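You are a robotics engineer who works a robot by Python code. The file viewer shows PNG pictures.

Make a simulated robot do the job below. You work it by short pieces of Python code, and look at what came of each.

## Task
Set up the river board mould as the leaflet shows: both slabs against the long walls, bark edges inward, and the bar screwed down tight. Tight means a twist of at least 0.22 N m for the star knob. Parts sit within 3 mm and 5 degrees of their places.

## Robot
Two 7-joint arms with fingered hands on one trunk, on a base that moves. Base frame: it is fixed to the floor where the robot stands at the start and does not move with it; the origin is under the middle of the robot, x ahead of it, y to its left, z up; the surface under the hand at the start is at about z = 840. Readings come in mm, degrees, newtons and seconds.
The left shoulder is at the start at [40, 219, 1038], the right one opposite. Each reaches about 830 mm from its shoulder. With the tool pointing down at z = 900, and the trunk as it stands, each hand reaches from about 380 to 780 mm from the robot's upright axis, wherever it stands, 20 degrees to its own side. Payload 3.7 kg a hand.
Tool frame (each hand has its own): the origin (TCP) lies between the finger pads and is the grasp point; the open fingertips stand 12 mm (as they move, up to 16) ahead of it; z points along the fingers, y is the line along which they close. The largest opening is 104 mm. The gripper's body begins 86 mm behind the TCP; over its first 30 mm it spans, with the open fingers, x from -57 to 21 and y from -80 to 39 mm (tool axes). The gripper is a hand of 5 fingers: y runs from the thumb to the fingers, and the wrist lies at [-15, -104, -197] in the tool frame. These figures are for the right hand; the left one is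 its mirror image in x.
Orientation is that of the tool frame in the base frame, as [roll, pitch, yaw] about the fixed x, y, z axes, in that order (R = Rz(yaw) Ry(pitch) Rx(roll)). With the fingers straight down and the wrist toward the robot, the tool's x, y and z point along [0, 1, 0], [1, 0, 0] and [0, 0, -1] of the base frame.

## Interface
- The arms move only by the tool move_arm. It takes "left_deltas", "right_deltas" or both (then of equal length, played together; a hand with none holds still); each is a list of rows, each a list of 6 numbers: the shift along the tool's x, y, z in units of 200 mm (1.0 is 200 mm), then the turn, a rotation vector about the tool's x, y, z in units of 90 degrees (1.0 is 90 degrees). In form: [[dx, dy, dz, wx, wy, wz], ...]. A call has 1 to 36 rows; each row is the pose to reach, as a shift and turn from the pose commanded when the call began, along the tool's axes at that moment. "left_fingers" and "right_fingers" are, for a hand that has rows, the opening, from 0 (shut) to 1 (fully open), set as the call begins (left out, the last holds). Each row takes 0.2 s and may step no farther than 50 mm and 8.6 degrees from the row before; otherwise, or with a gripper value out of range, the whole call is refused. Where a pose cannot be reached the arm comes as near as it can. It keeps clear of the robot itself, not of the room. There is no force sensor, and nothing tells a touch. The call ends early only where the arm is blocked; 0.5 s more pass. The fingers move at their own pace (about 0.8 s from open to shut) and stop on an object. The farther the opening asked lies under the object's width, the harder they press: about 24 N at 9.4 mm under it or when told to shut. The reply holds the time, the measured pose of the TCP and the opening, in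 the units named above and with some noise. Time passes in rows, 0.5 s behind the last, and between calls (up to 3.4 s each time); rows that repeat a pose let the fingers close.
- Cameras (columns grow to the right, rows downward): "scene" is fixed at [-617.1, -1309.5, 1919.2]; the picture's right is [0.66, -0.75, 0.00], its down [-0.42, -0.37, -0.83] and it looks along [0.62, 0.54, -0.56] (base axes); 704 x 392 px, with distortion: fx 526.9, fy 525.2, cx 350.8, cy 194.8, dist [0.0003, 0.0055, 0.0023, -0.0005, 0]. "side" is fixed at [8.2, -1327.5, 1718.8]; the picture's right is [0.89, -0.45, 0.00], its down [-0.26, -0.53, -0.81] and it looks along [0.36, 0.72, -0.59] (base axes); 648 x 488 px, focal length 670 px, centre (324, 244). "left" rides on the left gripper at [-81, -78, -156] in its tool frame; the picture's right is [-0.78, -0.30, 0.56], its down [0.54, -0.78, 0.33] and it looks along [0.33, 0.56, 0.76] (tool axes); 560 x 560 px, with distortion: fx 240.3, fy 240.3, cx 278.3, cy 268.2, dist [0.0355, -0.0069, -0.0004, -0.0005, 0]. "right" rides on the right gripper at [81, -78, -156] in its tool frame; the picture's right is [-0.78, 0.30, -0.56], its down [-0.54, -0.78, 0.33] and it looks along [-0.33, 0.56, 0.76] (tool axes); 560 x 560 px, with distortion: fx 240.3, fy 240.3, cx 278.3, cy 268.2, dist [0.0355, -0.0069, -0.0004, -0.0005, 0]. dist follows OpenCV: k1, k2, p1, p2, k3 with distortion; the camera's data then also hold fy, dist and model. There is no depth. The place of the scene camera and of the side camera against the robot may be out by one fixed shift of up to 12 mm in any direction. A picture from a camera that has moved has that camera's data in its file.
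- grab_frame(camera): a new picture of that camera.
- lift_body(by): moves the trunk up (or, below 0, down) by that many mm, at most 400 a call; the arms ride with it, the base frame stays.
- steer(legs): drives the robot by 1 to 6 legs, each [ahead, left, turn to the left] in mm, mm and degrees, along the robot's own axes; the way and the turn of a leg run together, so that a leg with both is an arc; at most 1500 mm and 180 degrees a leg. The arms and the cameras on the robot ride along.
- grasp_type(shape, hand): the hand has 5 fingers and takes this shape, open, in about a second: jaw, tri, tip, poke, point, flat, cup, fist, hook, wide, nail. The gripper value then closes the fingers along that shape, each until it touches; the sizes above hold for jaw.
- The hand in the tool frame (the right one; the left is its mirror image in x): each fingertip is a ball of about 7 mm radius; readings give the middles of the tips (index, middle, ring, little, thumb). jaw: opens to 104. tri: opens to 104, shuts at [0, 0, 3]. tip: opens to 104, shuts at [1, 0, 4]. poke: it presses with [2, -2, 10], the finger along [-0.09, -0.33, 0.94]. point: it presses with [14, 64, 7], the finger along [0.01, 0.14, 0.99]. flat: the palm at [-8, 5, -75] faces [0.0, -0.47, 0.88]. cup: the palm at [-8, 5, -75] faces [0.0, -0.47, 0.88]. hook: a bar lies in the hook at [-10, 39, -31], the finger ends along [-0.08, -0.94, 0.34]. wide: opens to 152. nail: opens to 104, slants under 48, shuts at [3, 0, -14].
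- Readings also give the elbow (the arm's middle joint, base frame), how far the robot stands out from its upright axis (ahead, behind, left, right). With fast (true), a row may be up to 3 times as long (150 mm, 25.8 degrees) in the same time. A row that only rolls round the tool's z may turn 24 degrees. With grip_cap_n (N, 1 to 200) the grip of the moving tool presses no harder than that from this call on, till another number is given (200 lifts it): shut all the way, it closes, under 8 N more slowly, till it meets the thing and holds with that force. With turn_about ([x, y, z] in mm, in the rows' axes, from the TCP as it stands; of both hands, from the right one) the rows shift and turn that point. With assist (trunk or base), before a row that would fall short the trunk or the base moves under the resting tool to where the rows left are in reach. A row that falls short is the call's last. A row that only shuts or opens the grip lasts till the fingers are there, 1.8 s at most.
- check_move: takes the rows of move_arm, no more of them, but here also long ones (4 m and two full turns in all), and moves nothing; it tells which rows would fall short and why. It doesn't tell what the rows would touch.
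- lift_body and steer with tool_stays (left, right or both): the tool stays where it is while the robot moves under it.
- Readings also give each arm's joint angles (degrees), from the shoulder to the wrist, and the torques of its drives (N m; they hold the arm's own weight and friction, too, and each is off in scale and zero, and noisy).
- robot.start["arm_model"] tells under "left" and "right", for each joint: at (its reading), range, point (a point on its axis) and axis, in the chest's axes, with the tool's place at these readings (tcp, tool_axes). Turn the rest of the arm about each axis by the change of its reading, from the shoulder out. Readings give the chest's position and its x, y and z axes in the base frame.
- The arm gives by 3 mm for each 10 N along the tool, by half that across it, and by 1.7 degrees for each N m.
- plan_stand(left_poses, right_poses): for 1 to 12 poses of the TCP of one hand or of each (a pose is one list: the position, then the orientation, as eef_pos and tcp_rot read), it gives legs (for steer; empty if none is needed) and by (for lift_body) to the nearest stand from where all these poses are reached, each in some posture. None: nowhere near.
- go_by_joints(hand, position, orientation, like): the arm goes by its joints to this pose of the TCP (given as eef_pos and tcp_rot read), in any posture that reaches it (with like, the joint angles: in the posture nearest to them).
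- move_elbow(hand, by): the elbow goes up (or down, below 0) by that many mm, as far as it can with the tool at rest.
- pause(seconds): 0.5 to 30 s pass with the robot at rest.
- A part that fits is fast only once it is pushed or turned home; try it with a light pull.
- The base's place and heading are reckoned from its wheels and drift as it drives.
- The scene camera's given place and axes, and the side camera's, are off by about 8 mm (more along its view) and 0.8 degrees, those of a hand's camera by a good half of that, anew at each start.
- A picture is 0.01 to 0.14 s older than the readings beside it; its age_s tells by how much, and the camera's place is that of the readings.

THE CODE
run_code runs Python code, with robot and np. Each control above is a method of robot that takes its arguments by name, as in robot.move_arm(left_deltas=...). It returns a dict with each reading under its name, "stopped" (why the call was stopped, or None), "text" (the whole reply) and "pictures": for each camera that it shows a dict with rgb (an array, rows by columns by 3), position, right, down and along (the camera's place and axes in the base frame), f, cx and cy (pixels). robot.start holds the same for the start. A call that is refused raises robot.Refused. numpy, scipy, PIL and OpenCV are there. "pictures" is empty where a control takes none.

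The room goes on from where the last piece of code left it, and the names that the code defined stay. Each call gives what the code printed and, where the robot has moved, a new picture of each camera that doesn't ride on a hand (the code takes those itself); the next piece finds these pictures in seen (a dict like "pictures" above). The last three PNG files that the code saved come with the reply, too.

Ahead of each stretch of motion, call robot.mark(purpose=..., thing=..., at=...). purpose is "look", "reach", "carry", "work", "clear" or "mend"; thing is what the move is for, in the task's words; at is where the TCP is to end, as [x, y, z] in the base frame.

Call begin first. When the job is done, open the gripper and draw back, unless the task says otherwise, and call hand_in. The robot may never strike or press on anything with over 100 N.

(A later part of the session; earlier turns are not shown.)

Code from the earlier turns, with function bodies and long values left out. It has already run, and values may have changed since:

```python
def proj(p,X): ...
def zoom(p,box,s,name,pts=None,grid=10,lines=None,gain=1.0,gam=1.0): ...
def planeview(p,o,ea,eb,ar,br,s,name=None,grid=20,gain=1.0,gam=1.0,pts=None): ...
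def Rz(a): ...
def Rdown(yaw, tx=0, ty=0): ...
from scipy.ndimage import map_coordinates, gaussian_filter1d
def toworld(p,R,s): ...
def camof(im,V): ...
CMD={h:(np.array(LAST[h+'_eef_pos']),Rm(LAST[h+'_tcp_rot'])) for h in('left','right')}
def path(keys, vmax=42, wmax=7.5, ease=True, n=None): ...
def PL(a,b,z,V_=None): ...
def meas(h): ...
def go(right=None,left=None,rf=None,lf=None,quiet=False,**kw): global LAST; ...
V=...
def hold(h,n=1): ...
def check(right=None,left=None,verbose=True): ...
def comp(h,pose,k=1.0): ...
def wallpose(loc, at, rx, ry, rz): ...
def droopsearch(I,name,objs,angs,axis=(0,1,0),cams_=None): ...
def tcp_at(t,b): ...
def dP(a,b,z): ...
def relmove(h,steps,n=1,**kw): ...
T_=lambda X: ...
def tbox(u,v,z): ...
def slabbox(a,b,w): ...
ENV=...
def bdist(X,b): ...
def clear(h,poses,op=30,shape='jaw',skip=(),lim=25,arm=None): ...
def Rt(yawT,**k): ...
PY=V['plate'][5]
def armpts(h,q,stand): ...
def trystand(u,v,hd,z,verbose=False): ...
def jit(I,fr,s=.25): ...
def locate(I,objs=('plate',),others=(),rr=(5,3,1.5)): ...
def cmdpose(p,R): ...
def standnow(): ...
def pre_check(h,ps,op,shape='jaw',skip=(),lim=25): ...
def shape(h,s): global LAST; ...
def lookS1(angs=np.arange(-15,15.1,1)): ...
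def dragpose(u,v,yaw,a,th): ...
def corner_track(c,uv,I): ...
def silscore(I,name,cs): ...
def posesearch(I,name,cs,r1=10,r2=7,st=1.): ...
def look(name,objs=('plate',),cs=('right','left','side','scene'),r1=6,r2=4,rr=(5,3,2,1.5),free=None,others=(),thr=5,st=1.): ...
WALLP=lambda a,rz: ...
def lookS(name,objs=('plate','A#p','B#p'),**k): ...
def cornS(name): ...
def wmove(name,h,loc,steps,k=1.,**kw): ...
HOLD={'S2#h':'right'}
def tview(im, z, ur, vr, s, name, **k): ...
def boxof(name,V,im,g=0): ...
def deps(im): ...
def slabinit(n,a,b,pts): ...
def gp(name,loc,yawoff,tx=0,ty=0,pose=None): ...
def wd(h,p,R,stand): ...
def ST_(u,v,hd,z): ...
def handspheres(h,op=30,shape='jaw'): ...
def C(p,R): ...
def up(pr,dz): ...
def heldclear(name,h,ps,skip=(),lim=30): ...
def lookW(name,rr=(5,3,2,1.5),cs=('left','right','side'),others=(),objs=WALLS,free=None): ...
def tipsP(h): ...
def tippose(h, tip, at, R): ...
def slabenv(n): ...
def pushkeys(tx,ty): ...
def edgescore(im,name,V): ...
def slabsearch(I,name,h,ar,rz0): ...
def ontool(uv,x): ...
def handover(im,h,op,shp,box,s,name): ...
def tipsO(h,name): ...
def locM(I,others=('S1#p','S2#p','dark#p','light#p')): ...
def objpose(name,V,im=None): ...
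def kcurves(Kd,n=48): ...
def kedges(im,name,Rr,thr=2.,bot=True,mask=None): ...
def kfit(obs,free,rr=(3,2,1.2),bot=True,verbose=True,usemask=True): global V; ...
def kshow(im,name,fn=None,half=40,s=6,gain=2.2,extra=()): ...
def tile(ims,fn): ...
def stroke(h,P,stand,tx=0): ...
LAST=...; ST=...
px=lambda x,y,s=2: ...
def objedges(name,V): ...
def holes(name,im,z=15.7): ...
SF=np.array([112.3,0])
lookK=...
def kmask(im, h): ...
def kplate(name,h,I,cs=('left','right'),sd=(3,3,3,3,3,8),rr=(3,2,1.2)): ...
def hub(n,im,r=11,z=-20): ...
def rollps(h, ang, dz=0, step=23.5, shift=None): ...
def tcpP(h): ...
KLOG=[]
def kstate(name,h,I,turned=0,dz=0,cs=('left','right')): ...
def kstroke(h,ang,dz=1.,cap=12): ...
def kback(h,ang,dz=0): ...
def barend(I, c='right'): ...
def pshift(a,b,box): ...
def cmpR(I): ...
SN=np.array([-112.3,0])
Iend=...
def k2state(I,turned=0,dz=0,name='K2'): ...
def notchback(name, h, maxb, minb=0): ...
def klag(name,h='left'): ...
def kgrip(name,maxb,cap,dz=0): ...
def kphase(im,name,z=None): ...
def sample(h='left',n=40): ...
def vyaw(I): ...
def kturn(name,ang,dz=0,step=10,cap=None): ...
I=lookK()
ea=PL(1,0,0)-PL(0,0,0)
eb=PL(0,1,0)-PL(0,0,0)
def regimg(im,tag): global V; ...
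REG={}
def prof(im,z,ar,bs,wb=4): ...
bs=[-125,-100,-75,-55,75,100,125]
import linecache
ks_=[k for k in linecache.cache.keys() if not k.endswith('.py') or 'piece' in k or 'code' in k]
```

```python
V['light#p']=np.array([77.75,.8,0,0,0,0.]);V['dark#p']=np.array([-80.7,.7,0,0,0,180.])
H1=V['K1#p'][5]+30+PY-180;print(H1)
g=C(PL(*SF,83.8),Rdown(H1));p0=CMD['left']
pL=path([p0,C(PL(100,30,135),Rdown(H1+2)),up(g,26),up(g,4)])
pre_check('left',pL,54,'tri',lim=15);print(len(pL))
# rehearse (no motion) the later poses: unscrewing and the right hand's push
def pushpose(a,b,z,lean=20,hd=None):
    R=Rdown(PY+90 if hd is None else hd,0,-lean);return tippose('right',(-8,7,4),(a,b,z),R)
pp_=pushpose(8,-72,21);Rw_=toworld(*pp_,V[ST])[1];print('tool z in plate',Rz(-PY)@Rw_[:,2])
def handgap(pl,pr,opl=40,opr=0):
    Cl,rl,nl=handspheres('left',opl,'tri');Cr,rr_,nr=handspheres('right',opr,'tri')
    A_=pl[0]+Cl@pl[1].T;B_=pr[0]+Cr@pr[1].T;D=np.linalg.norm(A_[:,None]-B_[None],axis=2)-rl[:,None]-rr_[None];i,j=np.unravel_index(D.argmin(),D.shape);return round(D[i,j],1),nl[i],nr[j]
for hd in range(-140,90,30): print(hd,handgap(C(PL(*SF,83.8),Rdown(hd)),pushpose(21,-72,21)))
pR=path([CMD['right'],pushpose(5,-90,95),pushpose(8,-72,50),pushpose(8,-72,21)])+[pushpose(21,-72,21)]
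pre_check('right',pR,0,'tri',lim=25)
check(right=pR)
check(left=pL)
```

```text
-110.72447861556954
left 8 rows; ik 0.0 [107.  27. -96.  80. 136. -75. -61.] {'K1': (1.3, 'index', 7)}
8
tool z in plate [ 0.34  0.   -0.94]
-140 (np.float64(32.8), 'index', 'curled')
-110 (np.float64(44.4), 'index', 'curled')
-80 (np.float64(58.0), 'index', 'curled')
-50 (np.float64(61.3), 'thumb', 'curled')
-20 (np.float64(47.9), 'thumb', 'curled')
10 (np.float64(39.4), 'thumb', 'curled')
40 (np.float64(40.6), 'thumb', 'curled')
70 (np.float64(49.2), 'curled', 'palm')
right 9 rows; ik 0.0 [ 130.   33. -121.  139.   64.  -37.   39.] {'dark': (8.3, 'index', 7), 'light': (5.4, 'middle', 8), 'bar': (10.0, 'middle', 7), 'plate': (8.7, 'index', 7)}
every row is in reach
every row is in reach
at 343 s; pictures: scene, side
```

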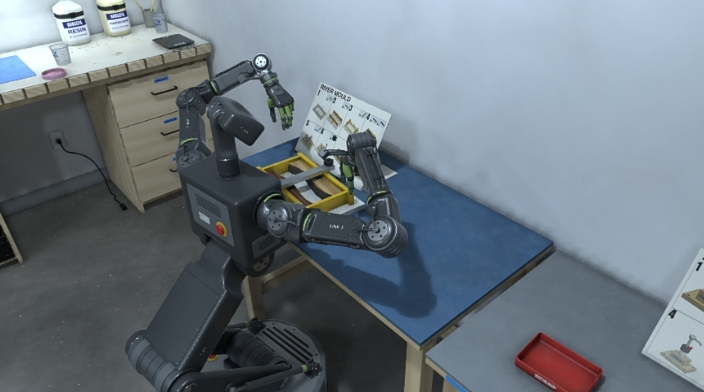

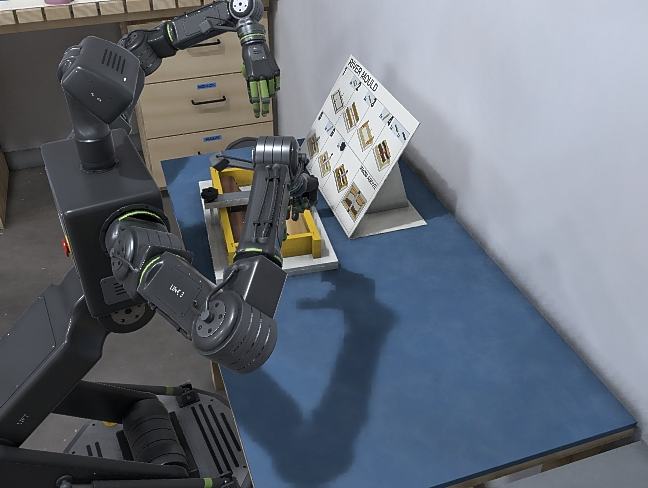

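```python
robot.mark(purpose='mend',thing='light slab off its wall: ease the far star knob',at=[float(x) for x in PL(*SF,84)])
go(left=pL,lf=54);I=lookK();kphase(I['left'],'K1',86.9);p,e=vyaw(I);print(p,e,klag('K1'))
if np.hypot(p[0]-112.3,p[1])<5 and abs(klag('K1'))<8:
    relmove('left',[(112.3-p[0],0-p[1],83.8-p[2],1)],lf=44,quiet=True)
    go(left=hold('left',1),lf=0,grip_cap_n=200);print(LAST['left_joint torques'])
    I=lookK();kphase(I['left'],'K1');print(vyaw(I),klag('K1'),tipsO('left','K1#p'))
    PH0=V['K1#p'][5];HD0=tcpP('left')[1];print(PH0,HD0)
kshow(I['left'],'K1#p','a.png',half=70,s=7)
```

```text
t 345.9
left pos [ 564.59 -135.4   952.4 ] err [-1.31 -2.06  1.24] roterr [-0.04 -0.04  0.25] open 53.3 q [107.  27. -96.  81. 136. -74. -60.]
[ 2.12 -0.24 -0.2 ] bar [  1.23   0.69  51.71  -0.07   0.75 -90.25] {'left': (536, 0.06), 'right': (354, 0.1), 'side': (80, 0.13)}
[(71, np.float64(51.0)), (71, np.float64(48.0)), (70, np.float64(57.0)), (69, np.float64(54.0))]
K1#p [112.35   0.32  87.05  -0.2   -0.04  52.59] sd [0.16 0.19 0.35 0.27 0.28 0.6 ]
[(71, 0.18)]
[110.72  -1.11  89.34] [-0.04 -0.05  0.06] 0.0
t 348.0
left pos [ 566.72 -133.67  946.22] err [-0.97 -1.06  0.6 ] roterr [-0.17 -0.13  0.35] open 27.5 q [106.  27. -96.  81. 136. -74. -61.]
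[17.22, 1.51, 7.33, -3.04, 0.47, -0.06, 0.17]
[ 2.38 -0.12 -0.25] bar [  1.25   0.9   51.33  -0.16   0.74 -90.31] {'left': (539, 0.06), 'right': (352, 0.11), 'side': (80, 0.12)}
[(53, np.float64(51.0)), (52, np.float64(48.0)), (48, np.float64(54.0)), (42, np.float64(57.0))]
K1#p [112.26   0.29  86.51  -0.25   0.05  52.54] sd [0.16 0.23 0.36 0.28 0.29 0.74]
[(53, 0.18)]
(array([112.63,   0.36,  83.47]), array([-0.17, -0.13,  0.09])) -0.1 [[-24.7  -3.   -8.1]
 [-14.2 -19.3  -8.3]
 [ 18.3  11.2  -6. ]]
52.54205734788371 -110.37323882324162
at 348 s; pictures: scene, side, a.png
```

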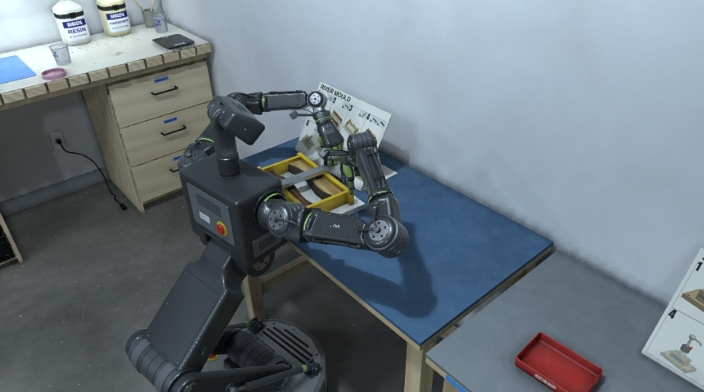

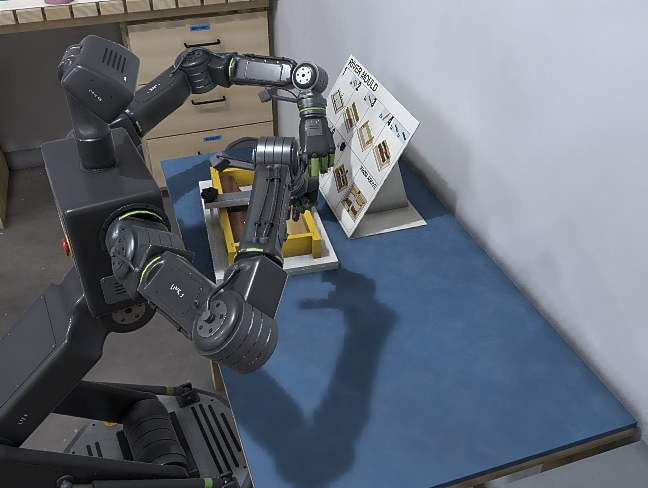

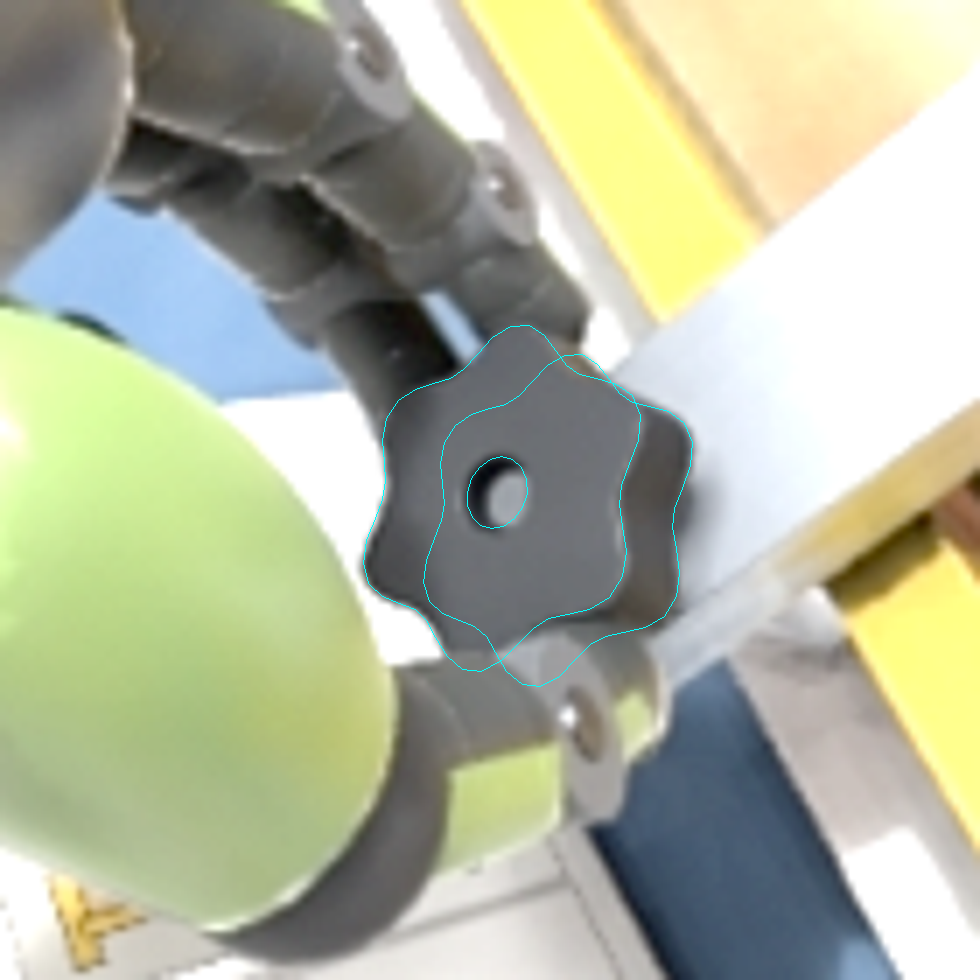

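```python
def slabnow(I,cs=('right','left')):
    for c in cs:
        im_=regimg(I[c],'now'+c)
        print(c,'bark',prof(im_,33.5,(22,54),bs,1),'straight',prof(im_,33.5,(73,83.5),bs))
I=kturn('K1',-32,step=9);kshow(I['left'],'K1#p','a.png',half=70,s=7);slabnow(I,('right',))
```

```text
t 350.2
left pos [ 570.3  -131.83  945.49] err [ 2.6   0.78 -0.14] roterr [-0.07 -0.01 -0.47] open 24.1 q [ 116.   34. -106.   96.  127.  -52.  -26.]
[ 2.04  0.12 -0.27] bar [  1.2    1.75  50.51  -0.17   1.15 -90.31] {'left': (438, 0.1), 'right': (356, 0.11), 'side': (81, 0.12)}
[(45, np.float64(15.0)), (43, np.float64(12.0)), (43, np.float64(9.0)), (41, np.float64(6.0))]
K1#p [112.56   0.84  86.48   0.05  -0.09  11.21] sd [0.23 0.17 0.37 0.29 0.28 0.78]
[(53, 0.33)]
knob turned 41.3 lag -12.6 tips [[-10.2, 21.6, 4.3], [8.9, 18.3, 3.1], [0.4, -19.6, 2.5]] [17.49, -1.25, 7.95, -2.73, 0.78, 0.65, 0.49] (array([114.93,   2.96,  83.23]), array([-0.06, -0.01, -0.75]))
right bark [37.4, 30.1, 27.8, 26.7, 44.0, 40.3, 34.0] straight [78.1, 78.4, 77.9, 78.3, 78.1, 77.8, 77.4]
at 350 s; pictures: scene, side, a.png
```

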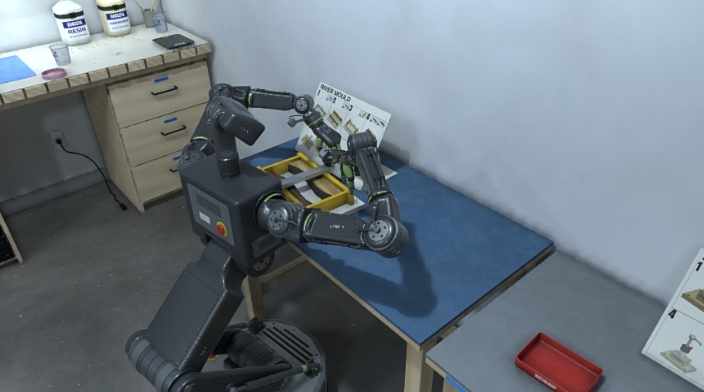

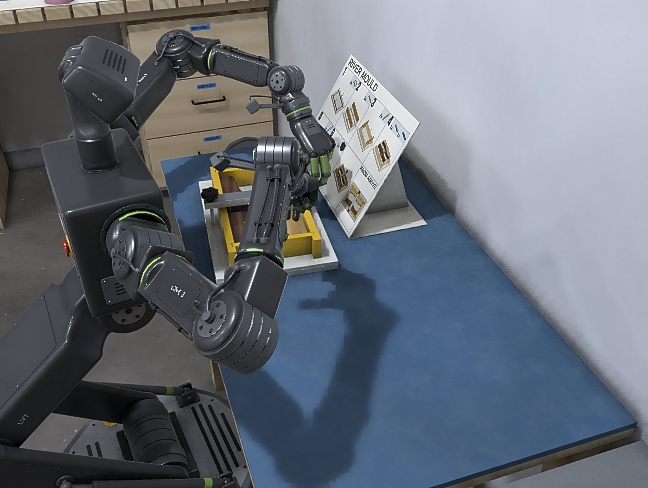

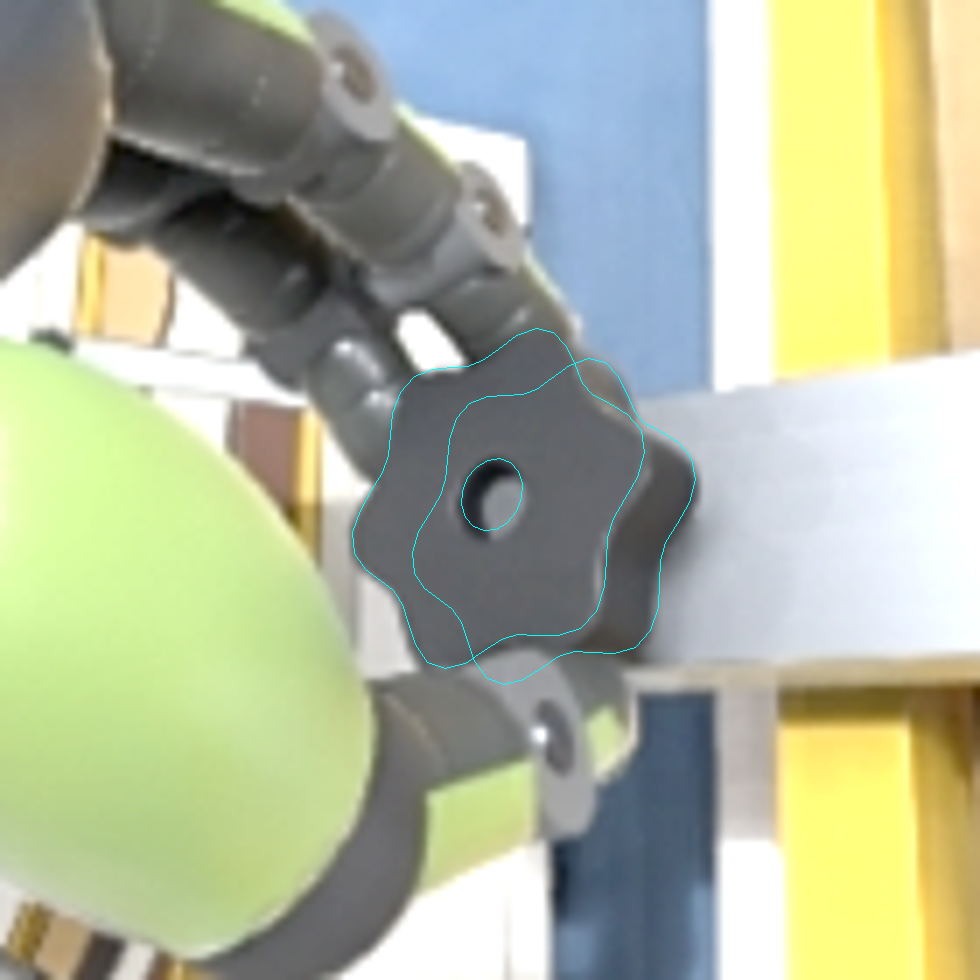

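```python
pR=path([CMD['right'],pushpose(4,-100,100),pushpose(6,-78,58),pushpose(7,-78,23)])
pre_check('right',pR,0,'tri',lim=20);pre_check('right',pR[:4],48,'tri',lim=25)
pL=rollps('left',-148,-.6,step=19)
print(len(pL),len(pR),[handgap(pL[min(i,len(pL)-1)],pR[min(i,len(pR)-1)])[0] for i in range(max(len(pL),len(pR)))])
if check(left=pL,right=pR):
    robot.mark(purpose='mend',thing='ease the far star knob; right fingers to the light slab',at=[float(x) for x in PL(7,-78,23)])
    go(left=pL,right=pR,rf=0)
    I=lookK();kphase(I['left'],'K1');print('lag',klag('K1'),vyaw(I),LAST['left_joint torques'],tcpP('left'));print(tipsP('right'))
    zoom(I['right'],(0,0,560,560),2,'a.png',grid=0,gain=1.2,gam=.9);zoom(I['left'],(0,0,560,560),2,'b.png',grid=0,gain=1.2,gam=.9)
```

```text
right 8 rows; ik 0.006 [ 130.   34. -120.  141.   64.  -38.   40.] {'dark': (8.3, 'index', 7), 'bar': (16.0, 'middle', 7), 'plate': (10.7, 'index', 7), 'light': (19.5, 'middle', 7)}
right 4 rows; ik 0.0 [ 144.   51. -111.  138.  105.  -47.   13.] {}
9 8 [np.float64(188.5), np.float64(129.2), np.float64(59.3), np.float64(7.3), np.float64(30.8), np.float64(33.4), np.float64(52.4), np.float64(62.4), np.float64(62.3)]
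every row is in reach
t 353.4
right pos [ 439.15 -191.98  888.1 ] err [ 2.4  -0.71  0.71] roterr [ 0.04 -0.1   0.12] open 0.1 q [ 127.   36. -116.  141.   65.  -41.   38.]
left pos [ 562.54 -132.46  946.32] err [-5.16  0.15  0.1 ] roterr [-0.06  0.27 -0.12] open 24.6 q [ 129.   -1. -119.   86.  110.  -98.  140.]
[ 2.71 -0.06 -0.28] bar [  0.71  -0.72  52.24  -0.07  -0.09 -90.11] {'left': (288, 0.09), 'right': (531, 0.11), 'side': (47, 0.15)}
[(51, np.float64(39.0)), (48, np.float64(42.0)), (45, np.float64(36.0)), (43, np.float64(45.0))]
K1#p [112.13  -0.28  87.36   0.13   0.04  39.32] sd [0.16 0.22 0.37 0.28 0.29 0.8 ]
[(52, 0.29)]
lag -12.8 (array([109.75,   1.  ,  84.06]), array([-0.05,  0.27, -0.4 ])) [17.24, 5.45, 3.16, -7.35, -2.79, -0.15, 0.54] (array([108.48,   0.07,  82.96]), np.float64(69.12419265585015))
[[ -5.3 -80.6  17.7]
 [ 11.9 -84.8  26.8]
 [  1.9 -93.2  92.4]
 [ 11.7 -93.  101.7]
 [  2.6 -85.3  23.1]]
at 353 s; pictures: scene, side, a.png, b.png
```

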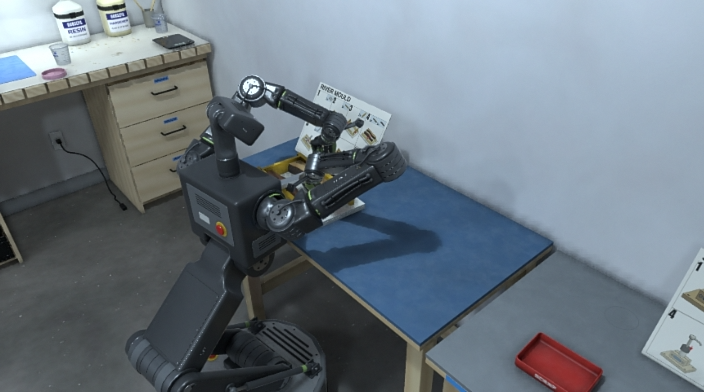

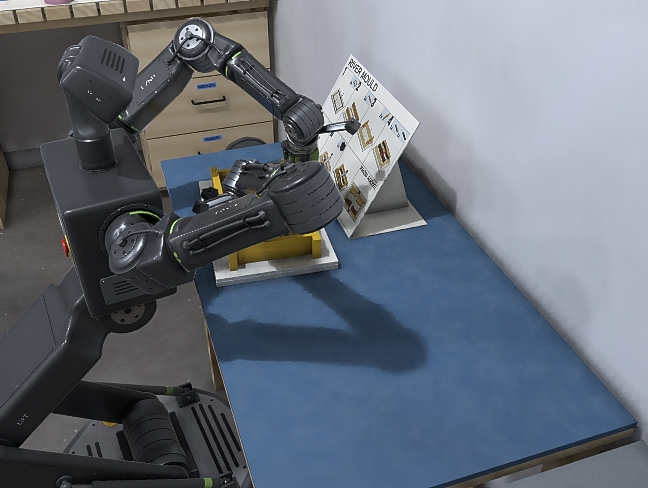

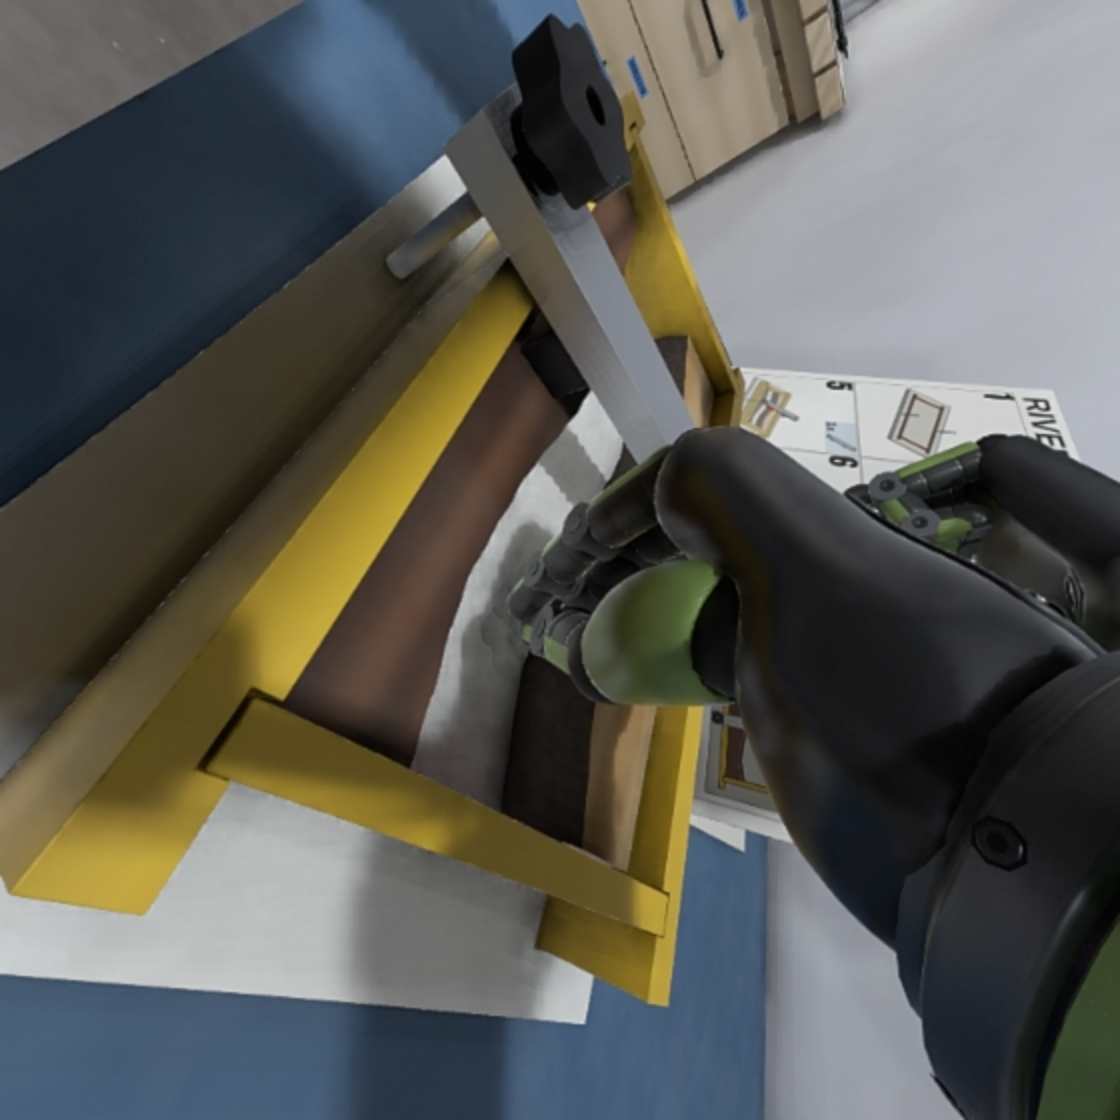

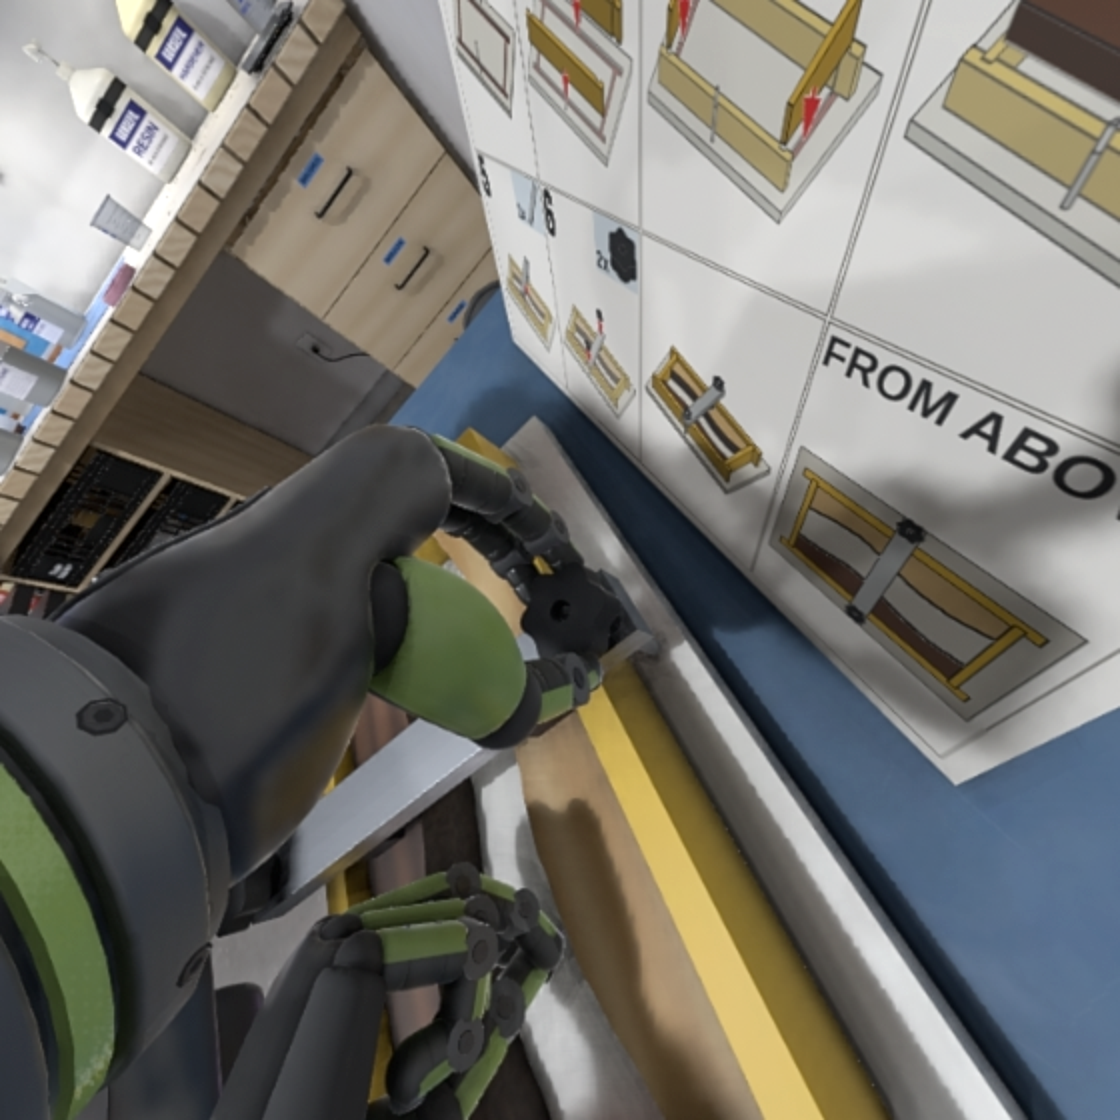

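```python
def slabfit(I):
    out={}
    for c in('right','left'):
        im_=regimg(I[c],'now'+c);out[c]=im_
    V['light#p']=np.array([V['light#p'][0],.8,0,0,0,V['light#p'][5]])
    return out
def views(R_,fn='a.png'):
    tile([planeview(camof(R_[c],V),PL(0,0,33.5),ea,eb,(-10,110),(-180,180),3,None,grid=10,gain=1.4,gam=.85) for c in R_],fn)
R0_=slabfit(I);views(R0_,'a.png')
bs2=[-140,-130,-120,-110,-100,-75,-55,100,125]
for c in R0_: print(c,prof(R0_[c],33.5,(23,54),bs2,1),prof(R0_[c],33.5,(73,83.5),bs2))
robot.mark(purpose='mend',thing='push the light slab back to the far long wall',at=[float(x) for x in PL(18,-84,24)])
T0=np.array(LAST['right_joint torques'])
relmove('right',[(6,0,-2.5,1),(12.5,0,-2.5,3)])
print(tipsP('right'),np.array(LAST['right_joint torques'])-T0)
I=lookK();R1_=slabfit(I);views(R1_,'b.png')
for c in R1_: print(c,prof(R1_[c],33.5,(23,54),bs2,1),prof(R1_[c],33.5,(73,83.5),bs2))
```

```text
right [42.1, 39.5, 36.1, 52.6, 38.0, 28.5, 23.7, 40.3, 33.7] [78.8, 78.6, 78.8, 78.6, 78.5, 82.3, 82.2, 74.0, 77.9]
left [36.3, 34.1, 49.9, 50.2, 53.0, 26.0, 25.6, 36.2, 47.0] [73.7, 73.7, 73.7, 73.7, 73.7, 73.7, 73.7, 81.4, 76.2]
t 354.7
right pos [ 448.16 -192.71  885.46] err [-0.78  1.32  0.58] roterr [0.09 0.01 0.07] open 0.1 q [ 126.   36. -117.  139.   66.  -40.   35.]
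[[  2.6 -77.   13.7]
 [ 18.6 -89.7  25.4]
 [ 10.4 -88.2  92.5]
 [ 20.5 -89.2 101. ]
 [  8.7 -81.8  20.5]] [ 0.57  1.17 -0.88 -1.72 -0.23 -0.54 -0.19]
[ 2.98 -0.44 -0.23] bar [  0.49   0.21  51.68   0.02   0.3  -90.18] {'left': (287, 0.09), 'right': (541, 0.12), 'side': (51, 0.17)}
right [44.7, 41.9, 38.3, 35.1, 33.6, 24.2, 30.5, 41.0, 34.7] [81.1, 81.1, 80.8, 81.0, 80.7, 81.2, 74.5, 76.1, 79.0]
left [41.2, 40.9, 28.5, 34.0, 31.2, 27.2, 27.9, 36.5, 47.0] [73.7, 73.7, 73.8, 73.8, 73.8, 73.8, 73.8, 81.2, 76.0]
at 356 s; pictures: scene, side, a.png, b.png
```

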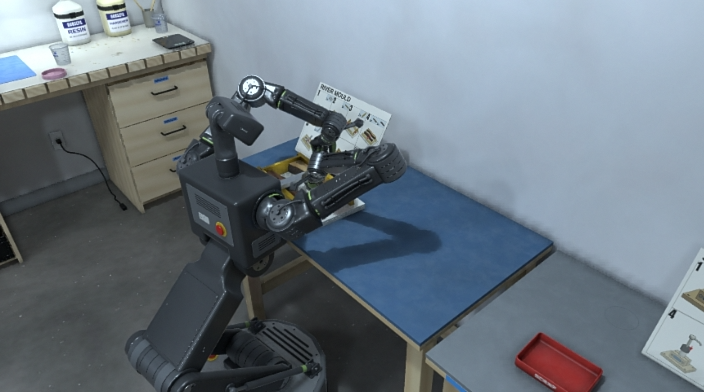

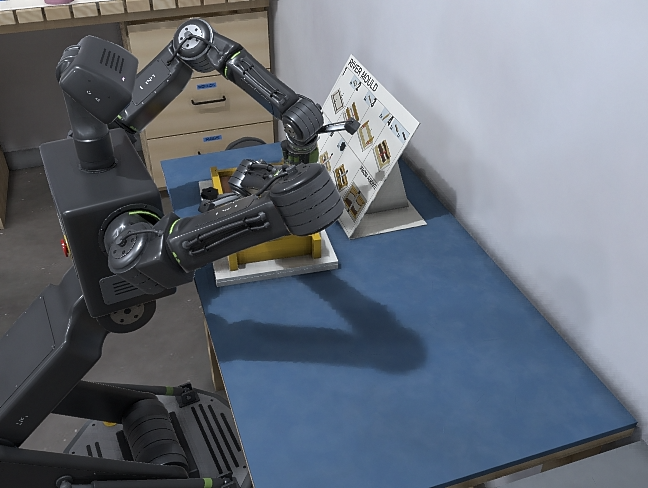

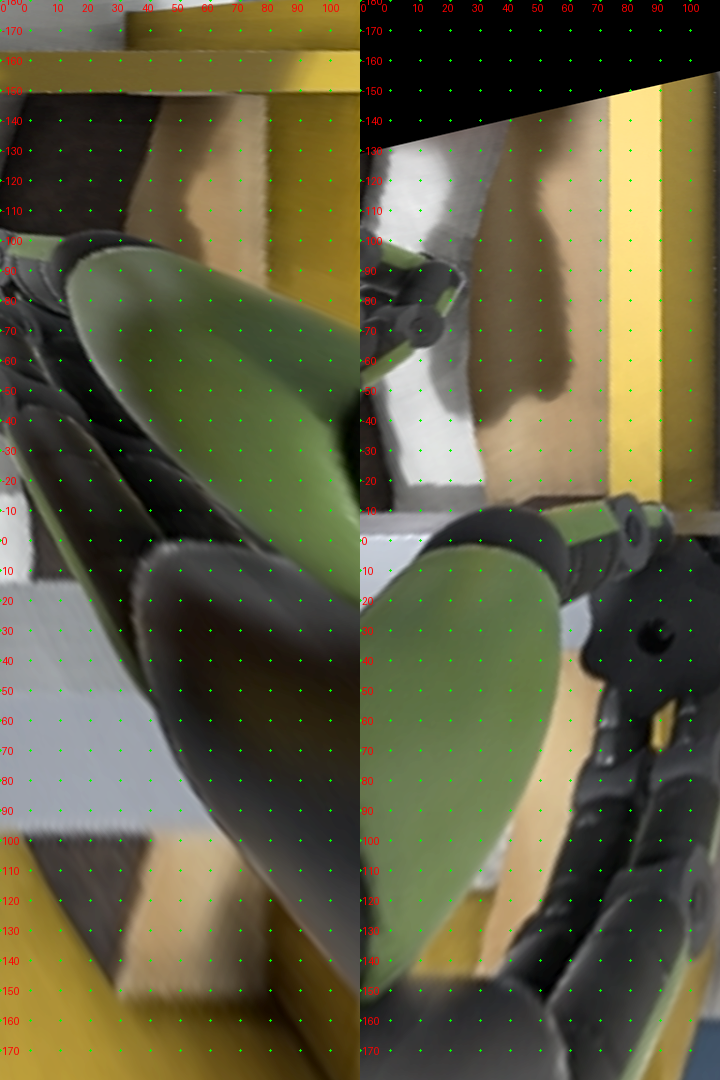

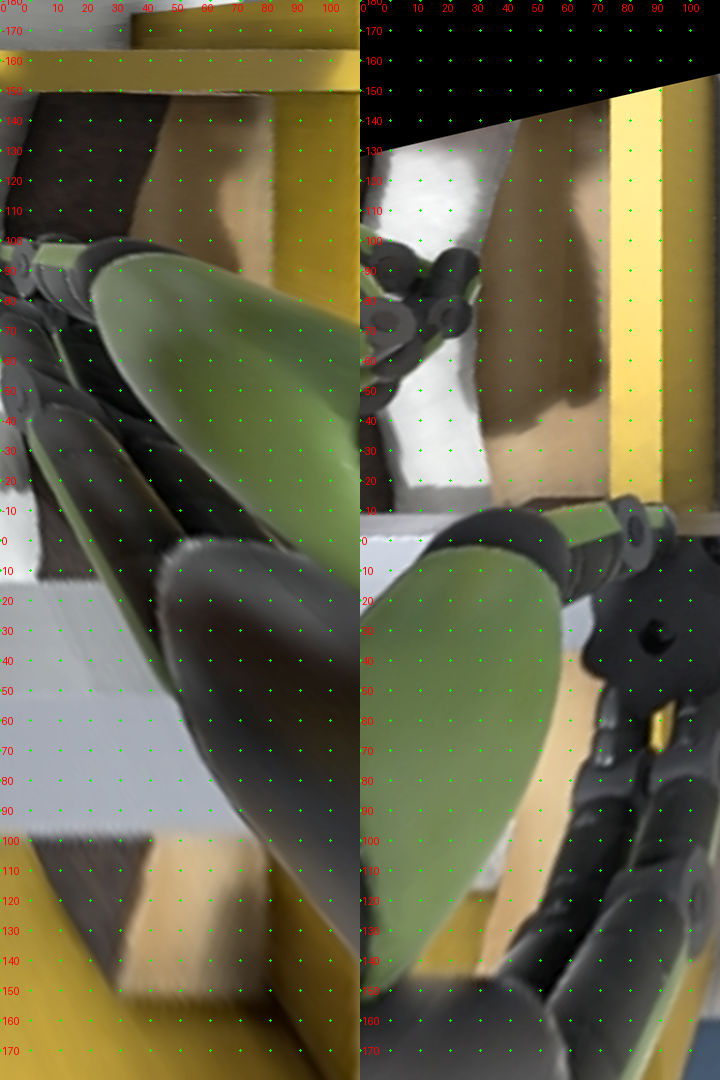

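```python
relmove('right',[(4.5,9,0,3)])
print(tipsP('right'),np.array(LAST['right_joint torques'])-T0)
I=lookK();R1_=slabfit(I);views(R1_,'b.png')
for c in R1_: print(c,prof(R1_[c],33.5,(23,54),bs2,1),prof(R1_[c],33.5,(73,83.5),bs2))
```

```text
t 359.3
right pos [ 451.86 -185.79  884.83] err [-3.46  0.46 -0.06] roterr [-0.06  0.22  0.04] open 0.1 q [ 126.   34. -117.  138.   66.  -40.   35.]
[[  6.2 -70.1  14.7]
 [ 21.1 -84.6  28.5]
 [ 14.2 -81.5  91. ]
 [ 23.3 -82.6 100. ]
 [ 12.  -72.6  21.3]] [ 1.62  1.68 -0.04 -5.64 -1.51 -1.08 -0.55]
[ 3.03 -0.25 -0.31] bar [  0.21   0.06  51.71   0.04   0.21 -90.2 ] {'left': (273, 0.11), 'right': (552, 0.15), 'side': (51, 0.15)}
right [45.5, 42.4, 38.9, 36.2, 33.2, 24.5, 28.4, 43.6, 37.8] [81.4, 81.3, 81.4, 81.4, 81.3, 78.9, 82.5, 74.1, 81.5]
left [42.1, 41.3, 29.7, 34.9, 32.2, 27.8, 29.1, 36.1, 47.1] [73.8, 73.8, 73.9, 73.9, 73.9, 73.8, 73.8, 80.0, 74.3]
at 359 s; pictures: scene, side, b.png
```

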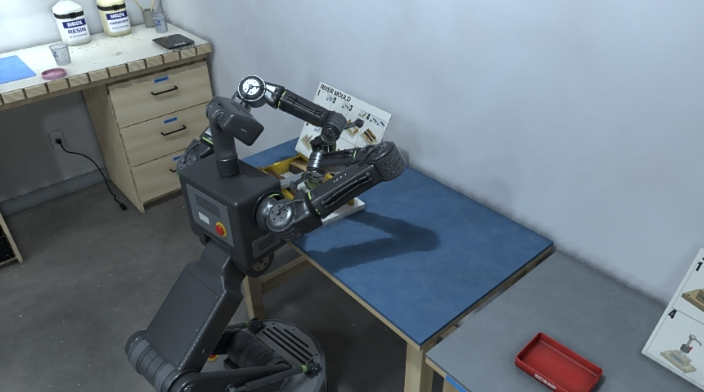

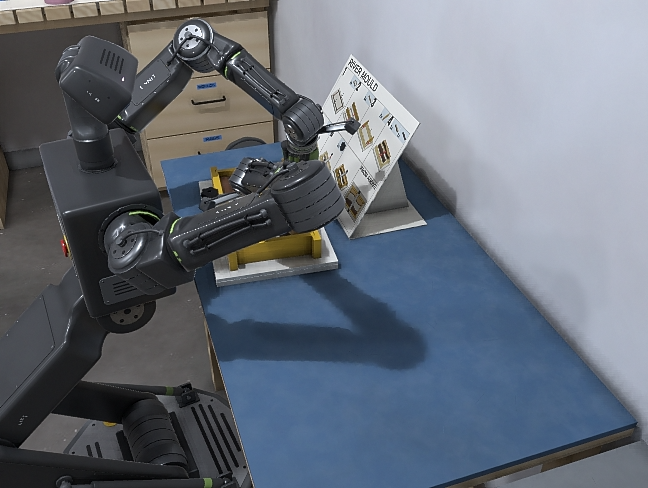

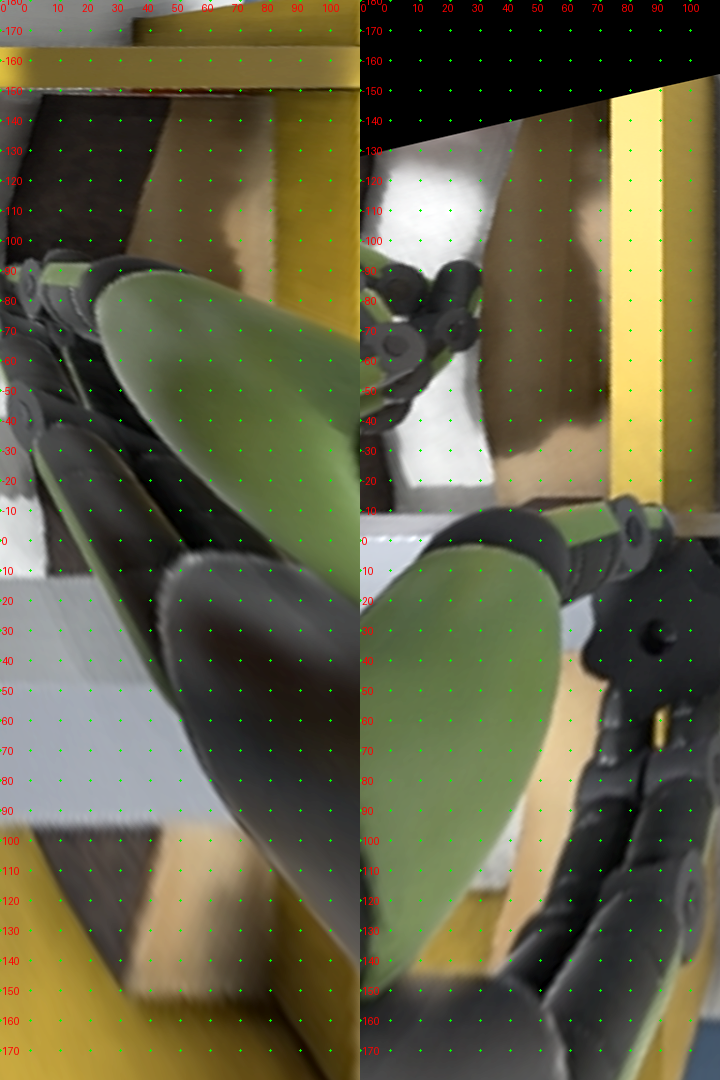

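```python
def profb(im,z,br,a):
    q=camof(im,V); b=np.arange(br[0],br[1],.1);P_=[]
    for aa in np.linspace(a-5,a+5,11):
        X=PL(aa,0,z)+b[:,None]*eb; uv=proj(q,X)
        P_.append(np.stack([map_coordinates(im['rgb'][...,k].astype(float),[uv[:,1],uv[:,0]],order=3,prefilter=False) for k in range(3)],1))
    P_=np.mean(P_,0); g=np.linalg.norm(np.gradient(gaussian_filter1d(P_,4,axis=0),axis=0),axis=1)
    return round(float(b[np.argmax(g)]),1)
print('ends',profb(R1_['right'],33.5,(-149.5,-144),70),profb(R1_['right'],33.5,(144,158),55),'before',profb(R0_['right'],33.5,(144,158),55),profb(REG['IFright'],33.5,(144,158),55),profb(REG['IFleft'],33.5,(-156,-144),55))
pL=rollps('left',165,.6,step=19)
print([handgap(p_,meas('right'))[0] for p_ in pL])
if check(left=pL):
    robot.mark(purpose='mend',thing='screw the far star knob down tight again',at=[float(x) for x in PL(*SF,84)])
    go(left=pL)
    I=lookK();kphase(I['left'],'K1');print('lag',klag('K1'),vyaw(I),LAST['left_joint torques'],tcpP('left'))
    R1_=slabfit(I);views(R1_,'b.png');kshow(I['left'],'K1#p','a.png',half=70,s=7)
    for c in R1_: print(c,prof(R1_[c],33.5,(23,54),bs2,1),prof(R1_[c],33.5,(73,83.5),bs2))
```

```text
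ends -148.4 152.2 before 152.9 150.5 -149.2
[np.float64(46.3), np.float64(40.7), np.float64(38.3), np.float64(39.9), np.float64(45.0), np.float64(52.3), np.float64(60.6), np.float64(63.9), np.float64(55.2), np.float64(51.0)]
every row is in reach
t 361.8
left pos [ 573.36 -131.59  947.4 ] err [5.67 1.02 1.78] roterr [-0.59 -0.55  1.  ] open 25.4 q [104.  32. -91.  88. 125. -67. -42.]
[ 2.07 -0.12 -0.3 ] bar [  0.29   0.79  51.26  -0.17   0.72 -90.4 ] {'left': (502, 0.07), 'right': (551, 0.16), 'side': (54, 0.13)}
[(47, np.float64(15.0)), (47, np.float64(12.0)), (46, np.float64(18.0)), (43, np.float64(21.0))]
K1#p [112.24   0.26  86.78  -0.14  -0.17  14.85] sd [0.19 0.21 0.37 0.29 0.29 0.84]
[(48, 0.26)]
lag 6.6 (array([117.6 ,   3.22,  84.  ]), array([-0.59, -0.54,  0.71])) [17.5, -1.5, 8.15, 0.94, 2.49, -1.08, 0.14] (array([118.23,   2.89,  84.04]), np.float64(-94.7802960053562))
right [45.0, 42.3, 38.8, 35.7, 33.2, 25.2, 27.9, 44.0, 37.3] [81.2, 81.0, 81.2, 81.1, 81.3, 81.6, 75.7, 74.1, 81.0]
left [49.0, 50.5, 51.8, 52.1, 32.2, 25.1, 24.3, 34.5, 28.2] [81.2, 81.1, 82.1, 81.1, 81.1, 81.1, 74.5, 81.0, 80.9]
at 362 s; pictures: scene, side, b.png, a.png
```

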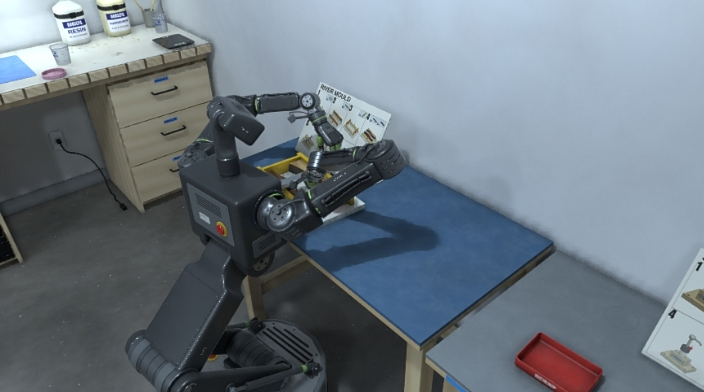

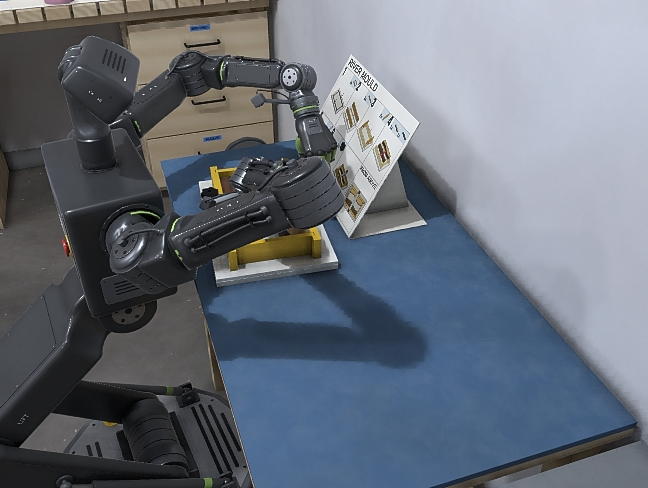

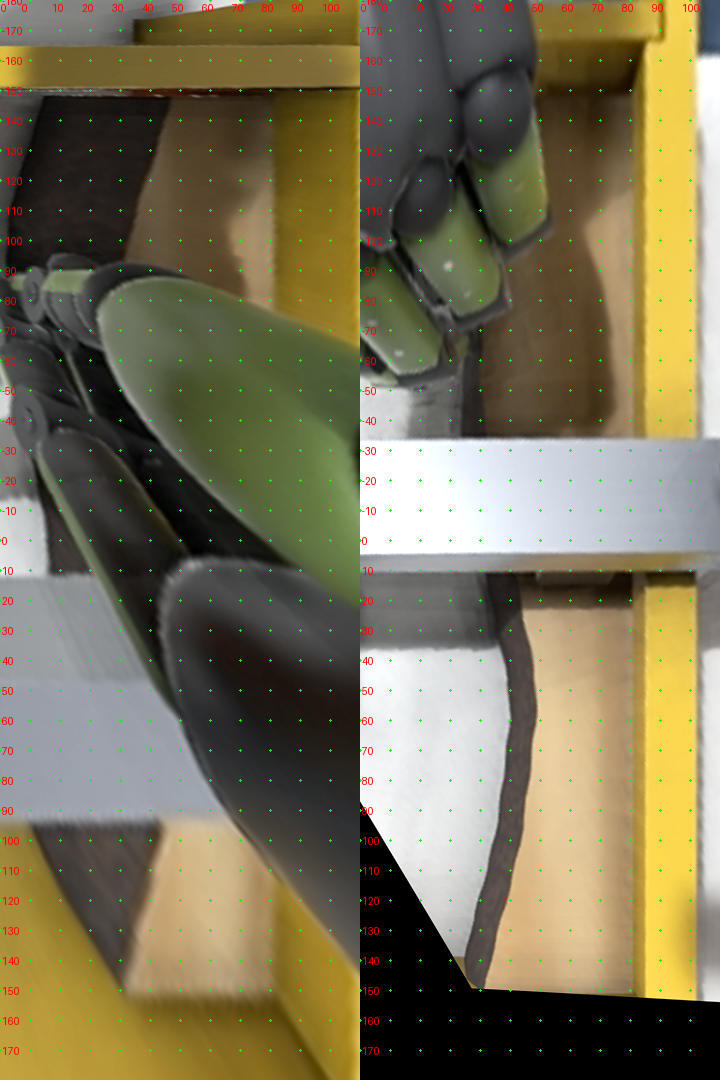

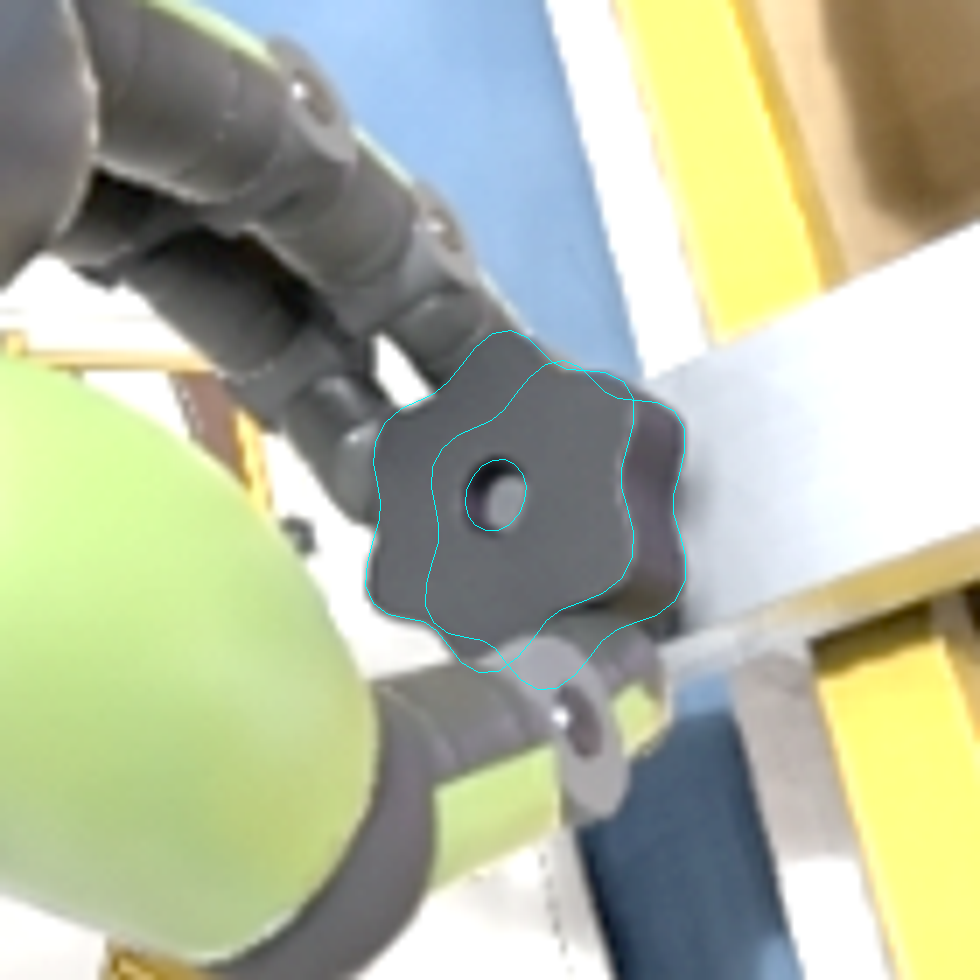

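```python
go(left=rollps('left',32,0,step=9,shift=(2.5,0,0)))
I=lookK();kphase(I['left'],'K1');print('lag',klag('K1'),vyaw(I),LAST['left_joint torques'],tcpP('left'),[LAST['left_fingertips'][i] for i in(0,1,4)])
R1_=slabfit(I);kshow(I['left'],'K1#p','a.png',half=70,s=7)
for c in R1_: print(c,prof(R1_[c],33.5,(23,54),bs2,1),prof(R1_[c],33.5,(73,83.5),bs2))
```

```text
t 363.1
left pos [ 574.65 -136.09  948.12] err [ 4.45 -3.48  2.5 ] roterr [-0.86 -0.4   2.02] open 24.3 q [100.  21. -86.  70. 132. -89. -73.]
[ 1.12 -0.76 -0.21] bar [  0.25   0.7   51.68  -0.05   0.38 -90.34] {'left': (452, 0.08), 'right': (542, 0.15), 'side': (55, 0.13)}
[(49, np.float64(45.0)), (48, np.float64(48.0)), (46, np.float64(51.0)), (43, np.float64(54.0))]
K1#p [111.96   0.13  86.87  -0.23   0.11  46.41] sd [0.13 0.26 0.37 0.28 0.29 0.84]
[(48, 0.29)]
lag 9.1 (array([118.77,  -0.3 ,  84.15]), array([-0.84, -0.39,  1.86])) [18.3, 0.84, 7.08, 0.37, 1.58, -2.49, -0.24] (array([119.7 ,  -1.11,  84.76]), np.float64(-125.66731713599728)) [[-7.2, 26.1, 5.5], [9.7, 18.4, 3.2], [-5.5, -18.8, 1.6]]
right [45.5, 42.8, 39.3, 36.1, 33.7, 23.6, 28.5, 44.2, 38.2] [81.9, 81.7, 81.8, 81.7, 81.8, 75.6, 82.5, 74.0, 81.5]
left [26.9, 33.3, 37.0, 33.2, 27.4, 29.6, 28.0, 40.4, 33.8] [80.7, 80.9, 80.9, 81.1, 81.2, 81.2, 81.1, 81.2, 81.2]
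at 363 s; pictures: scene, side, a.png
```

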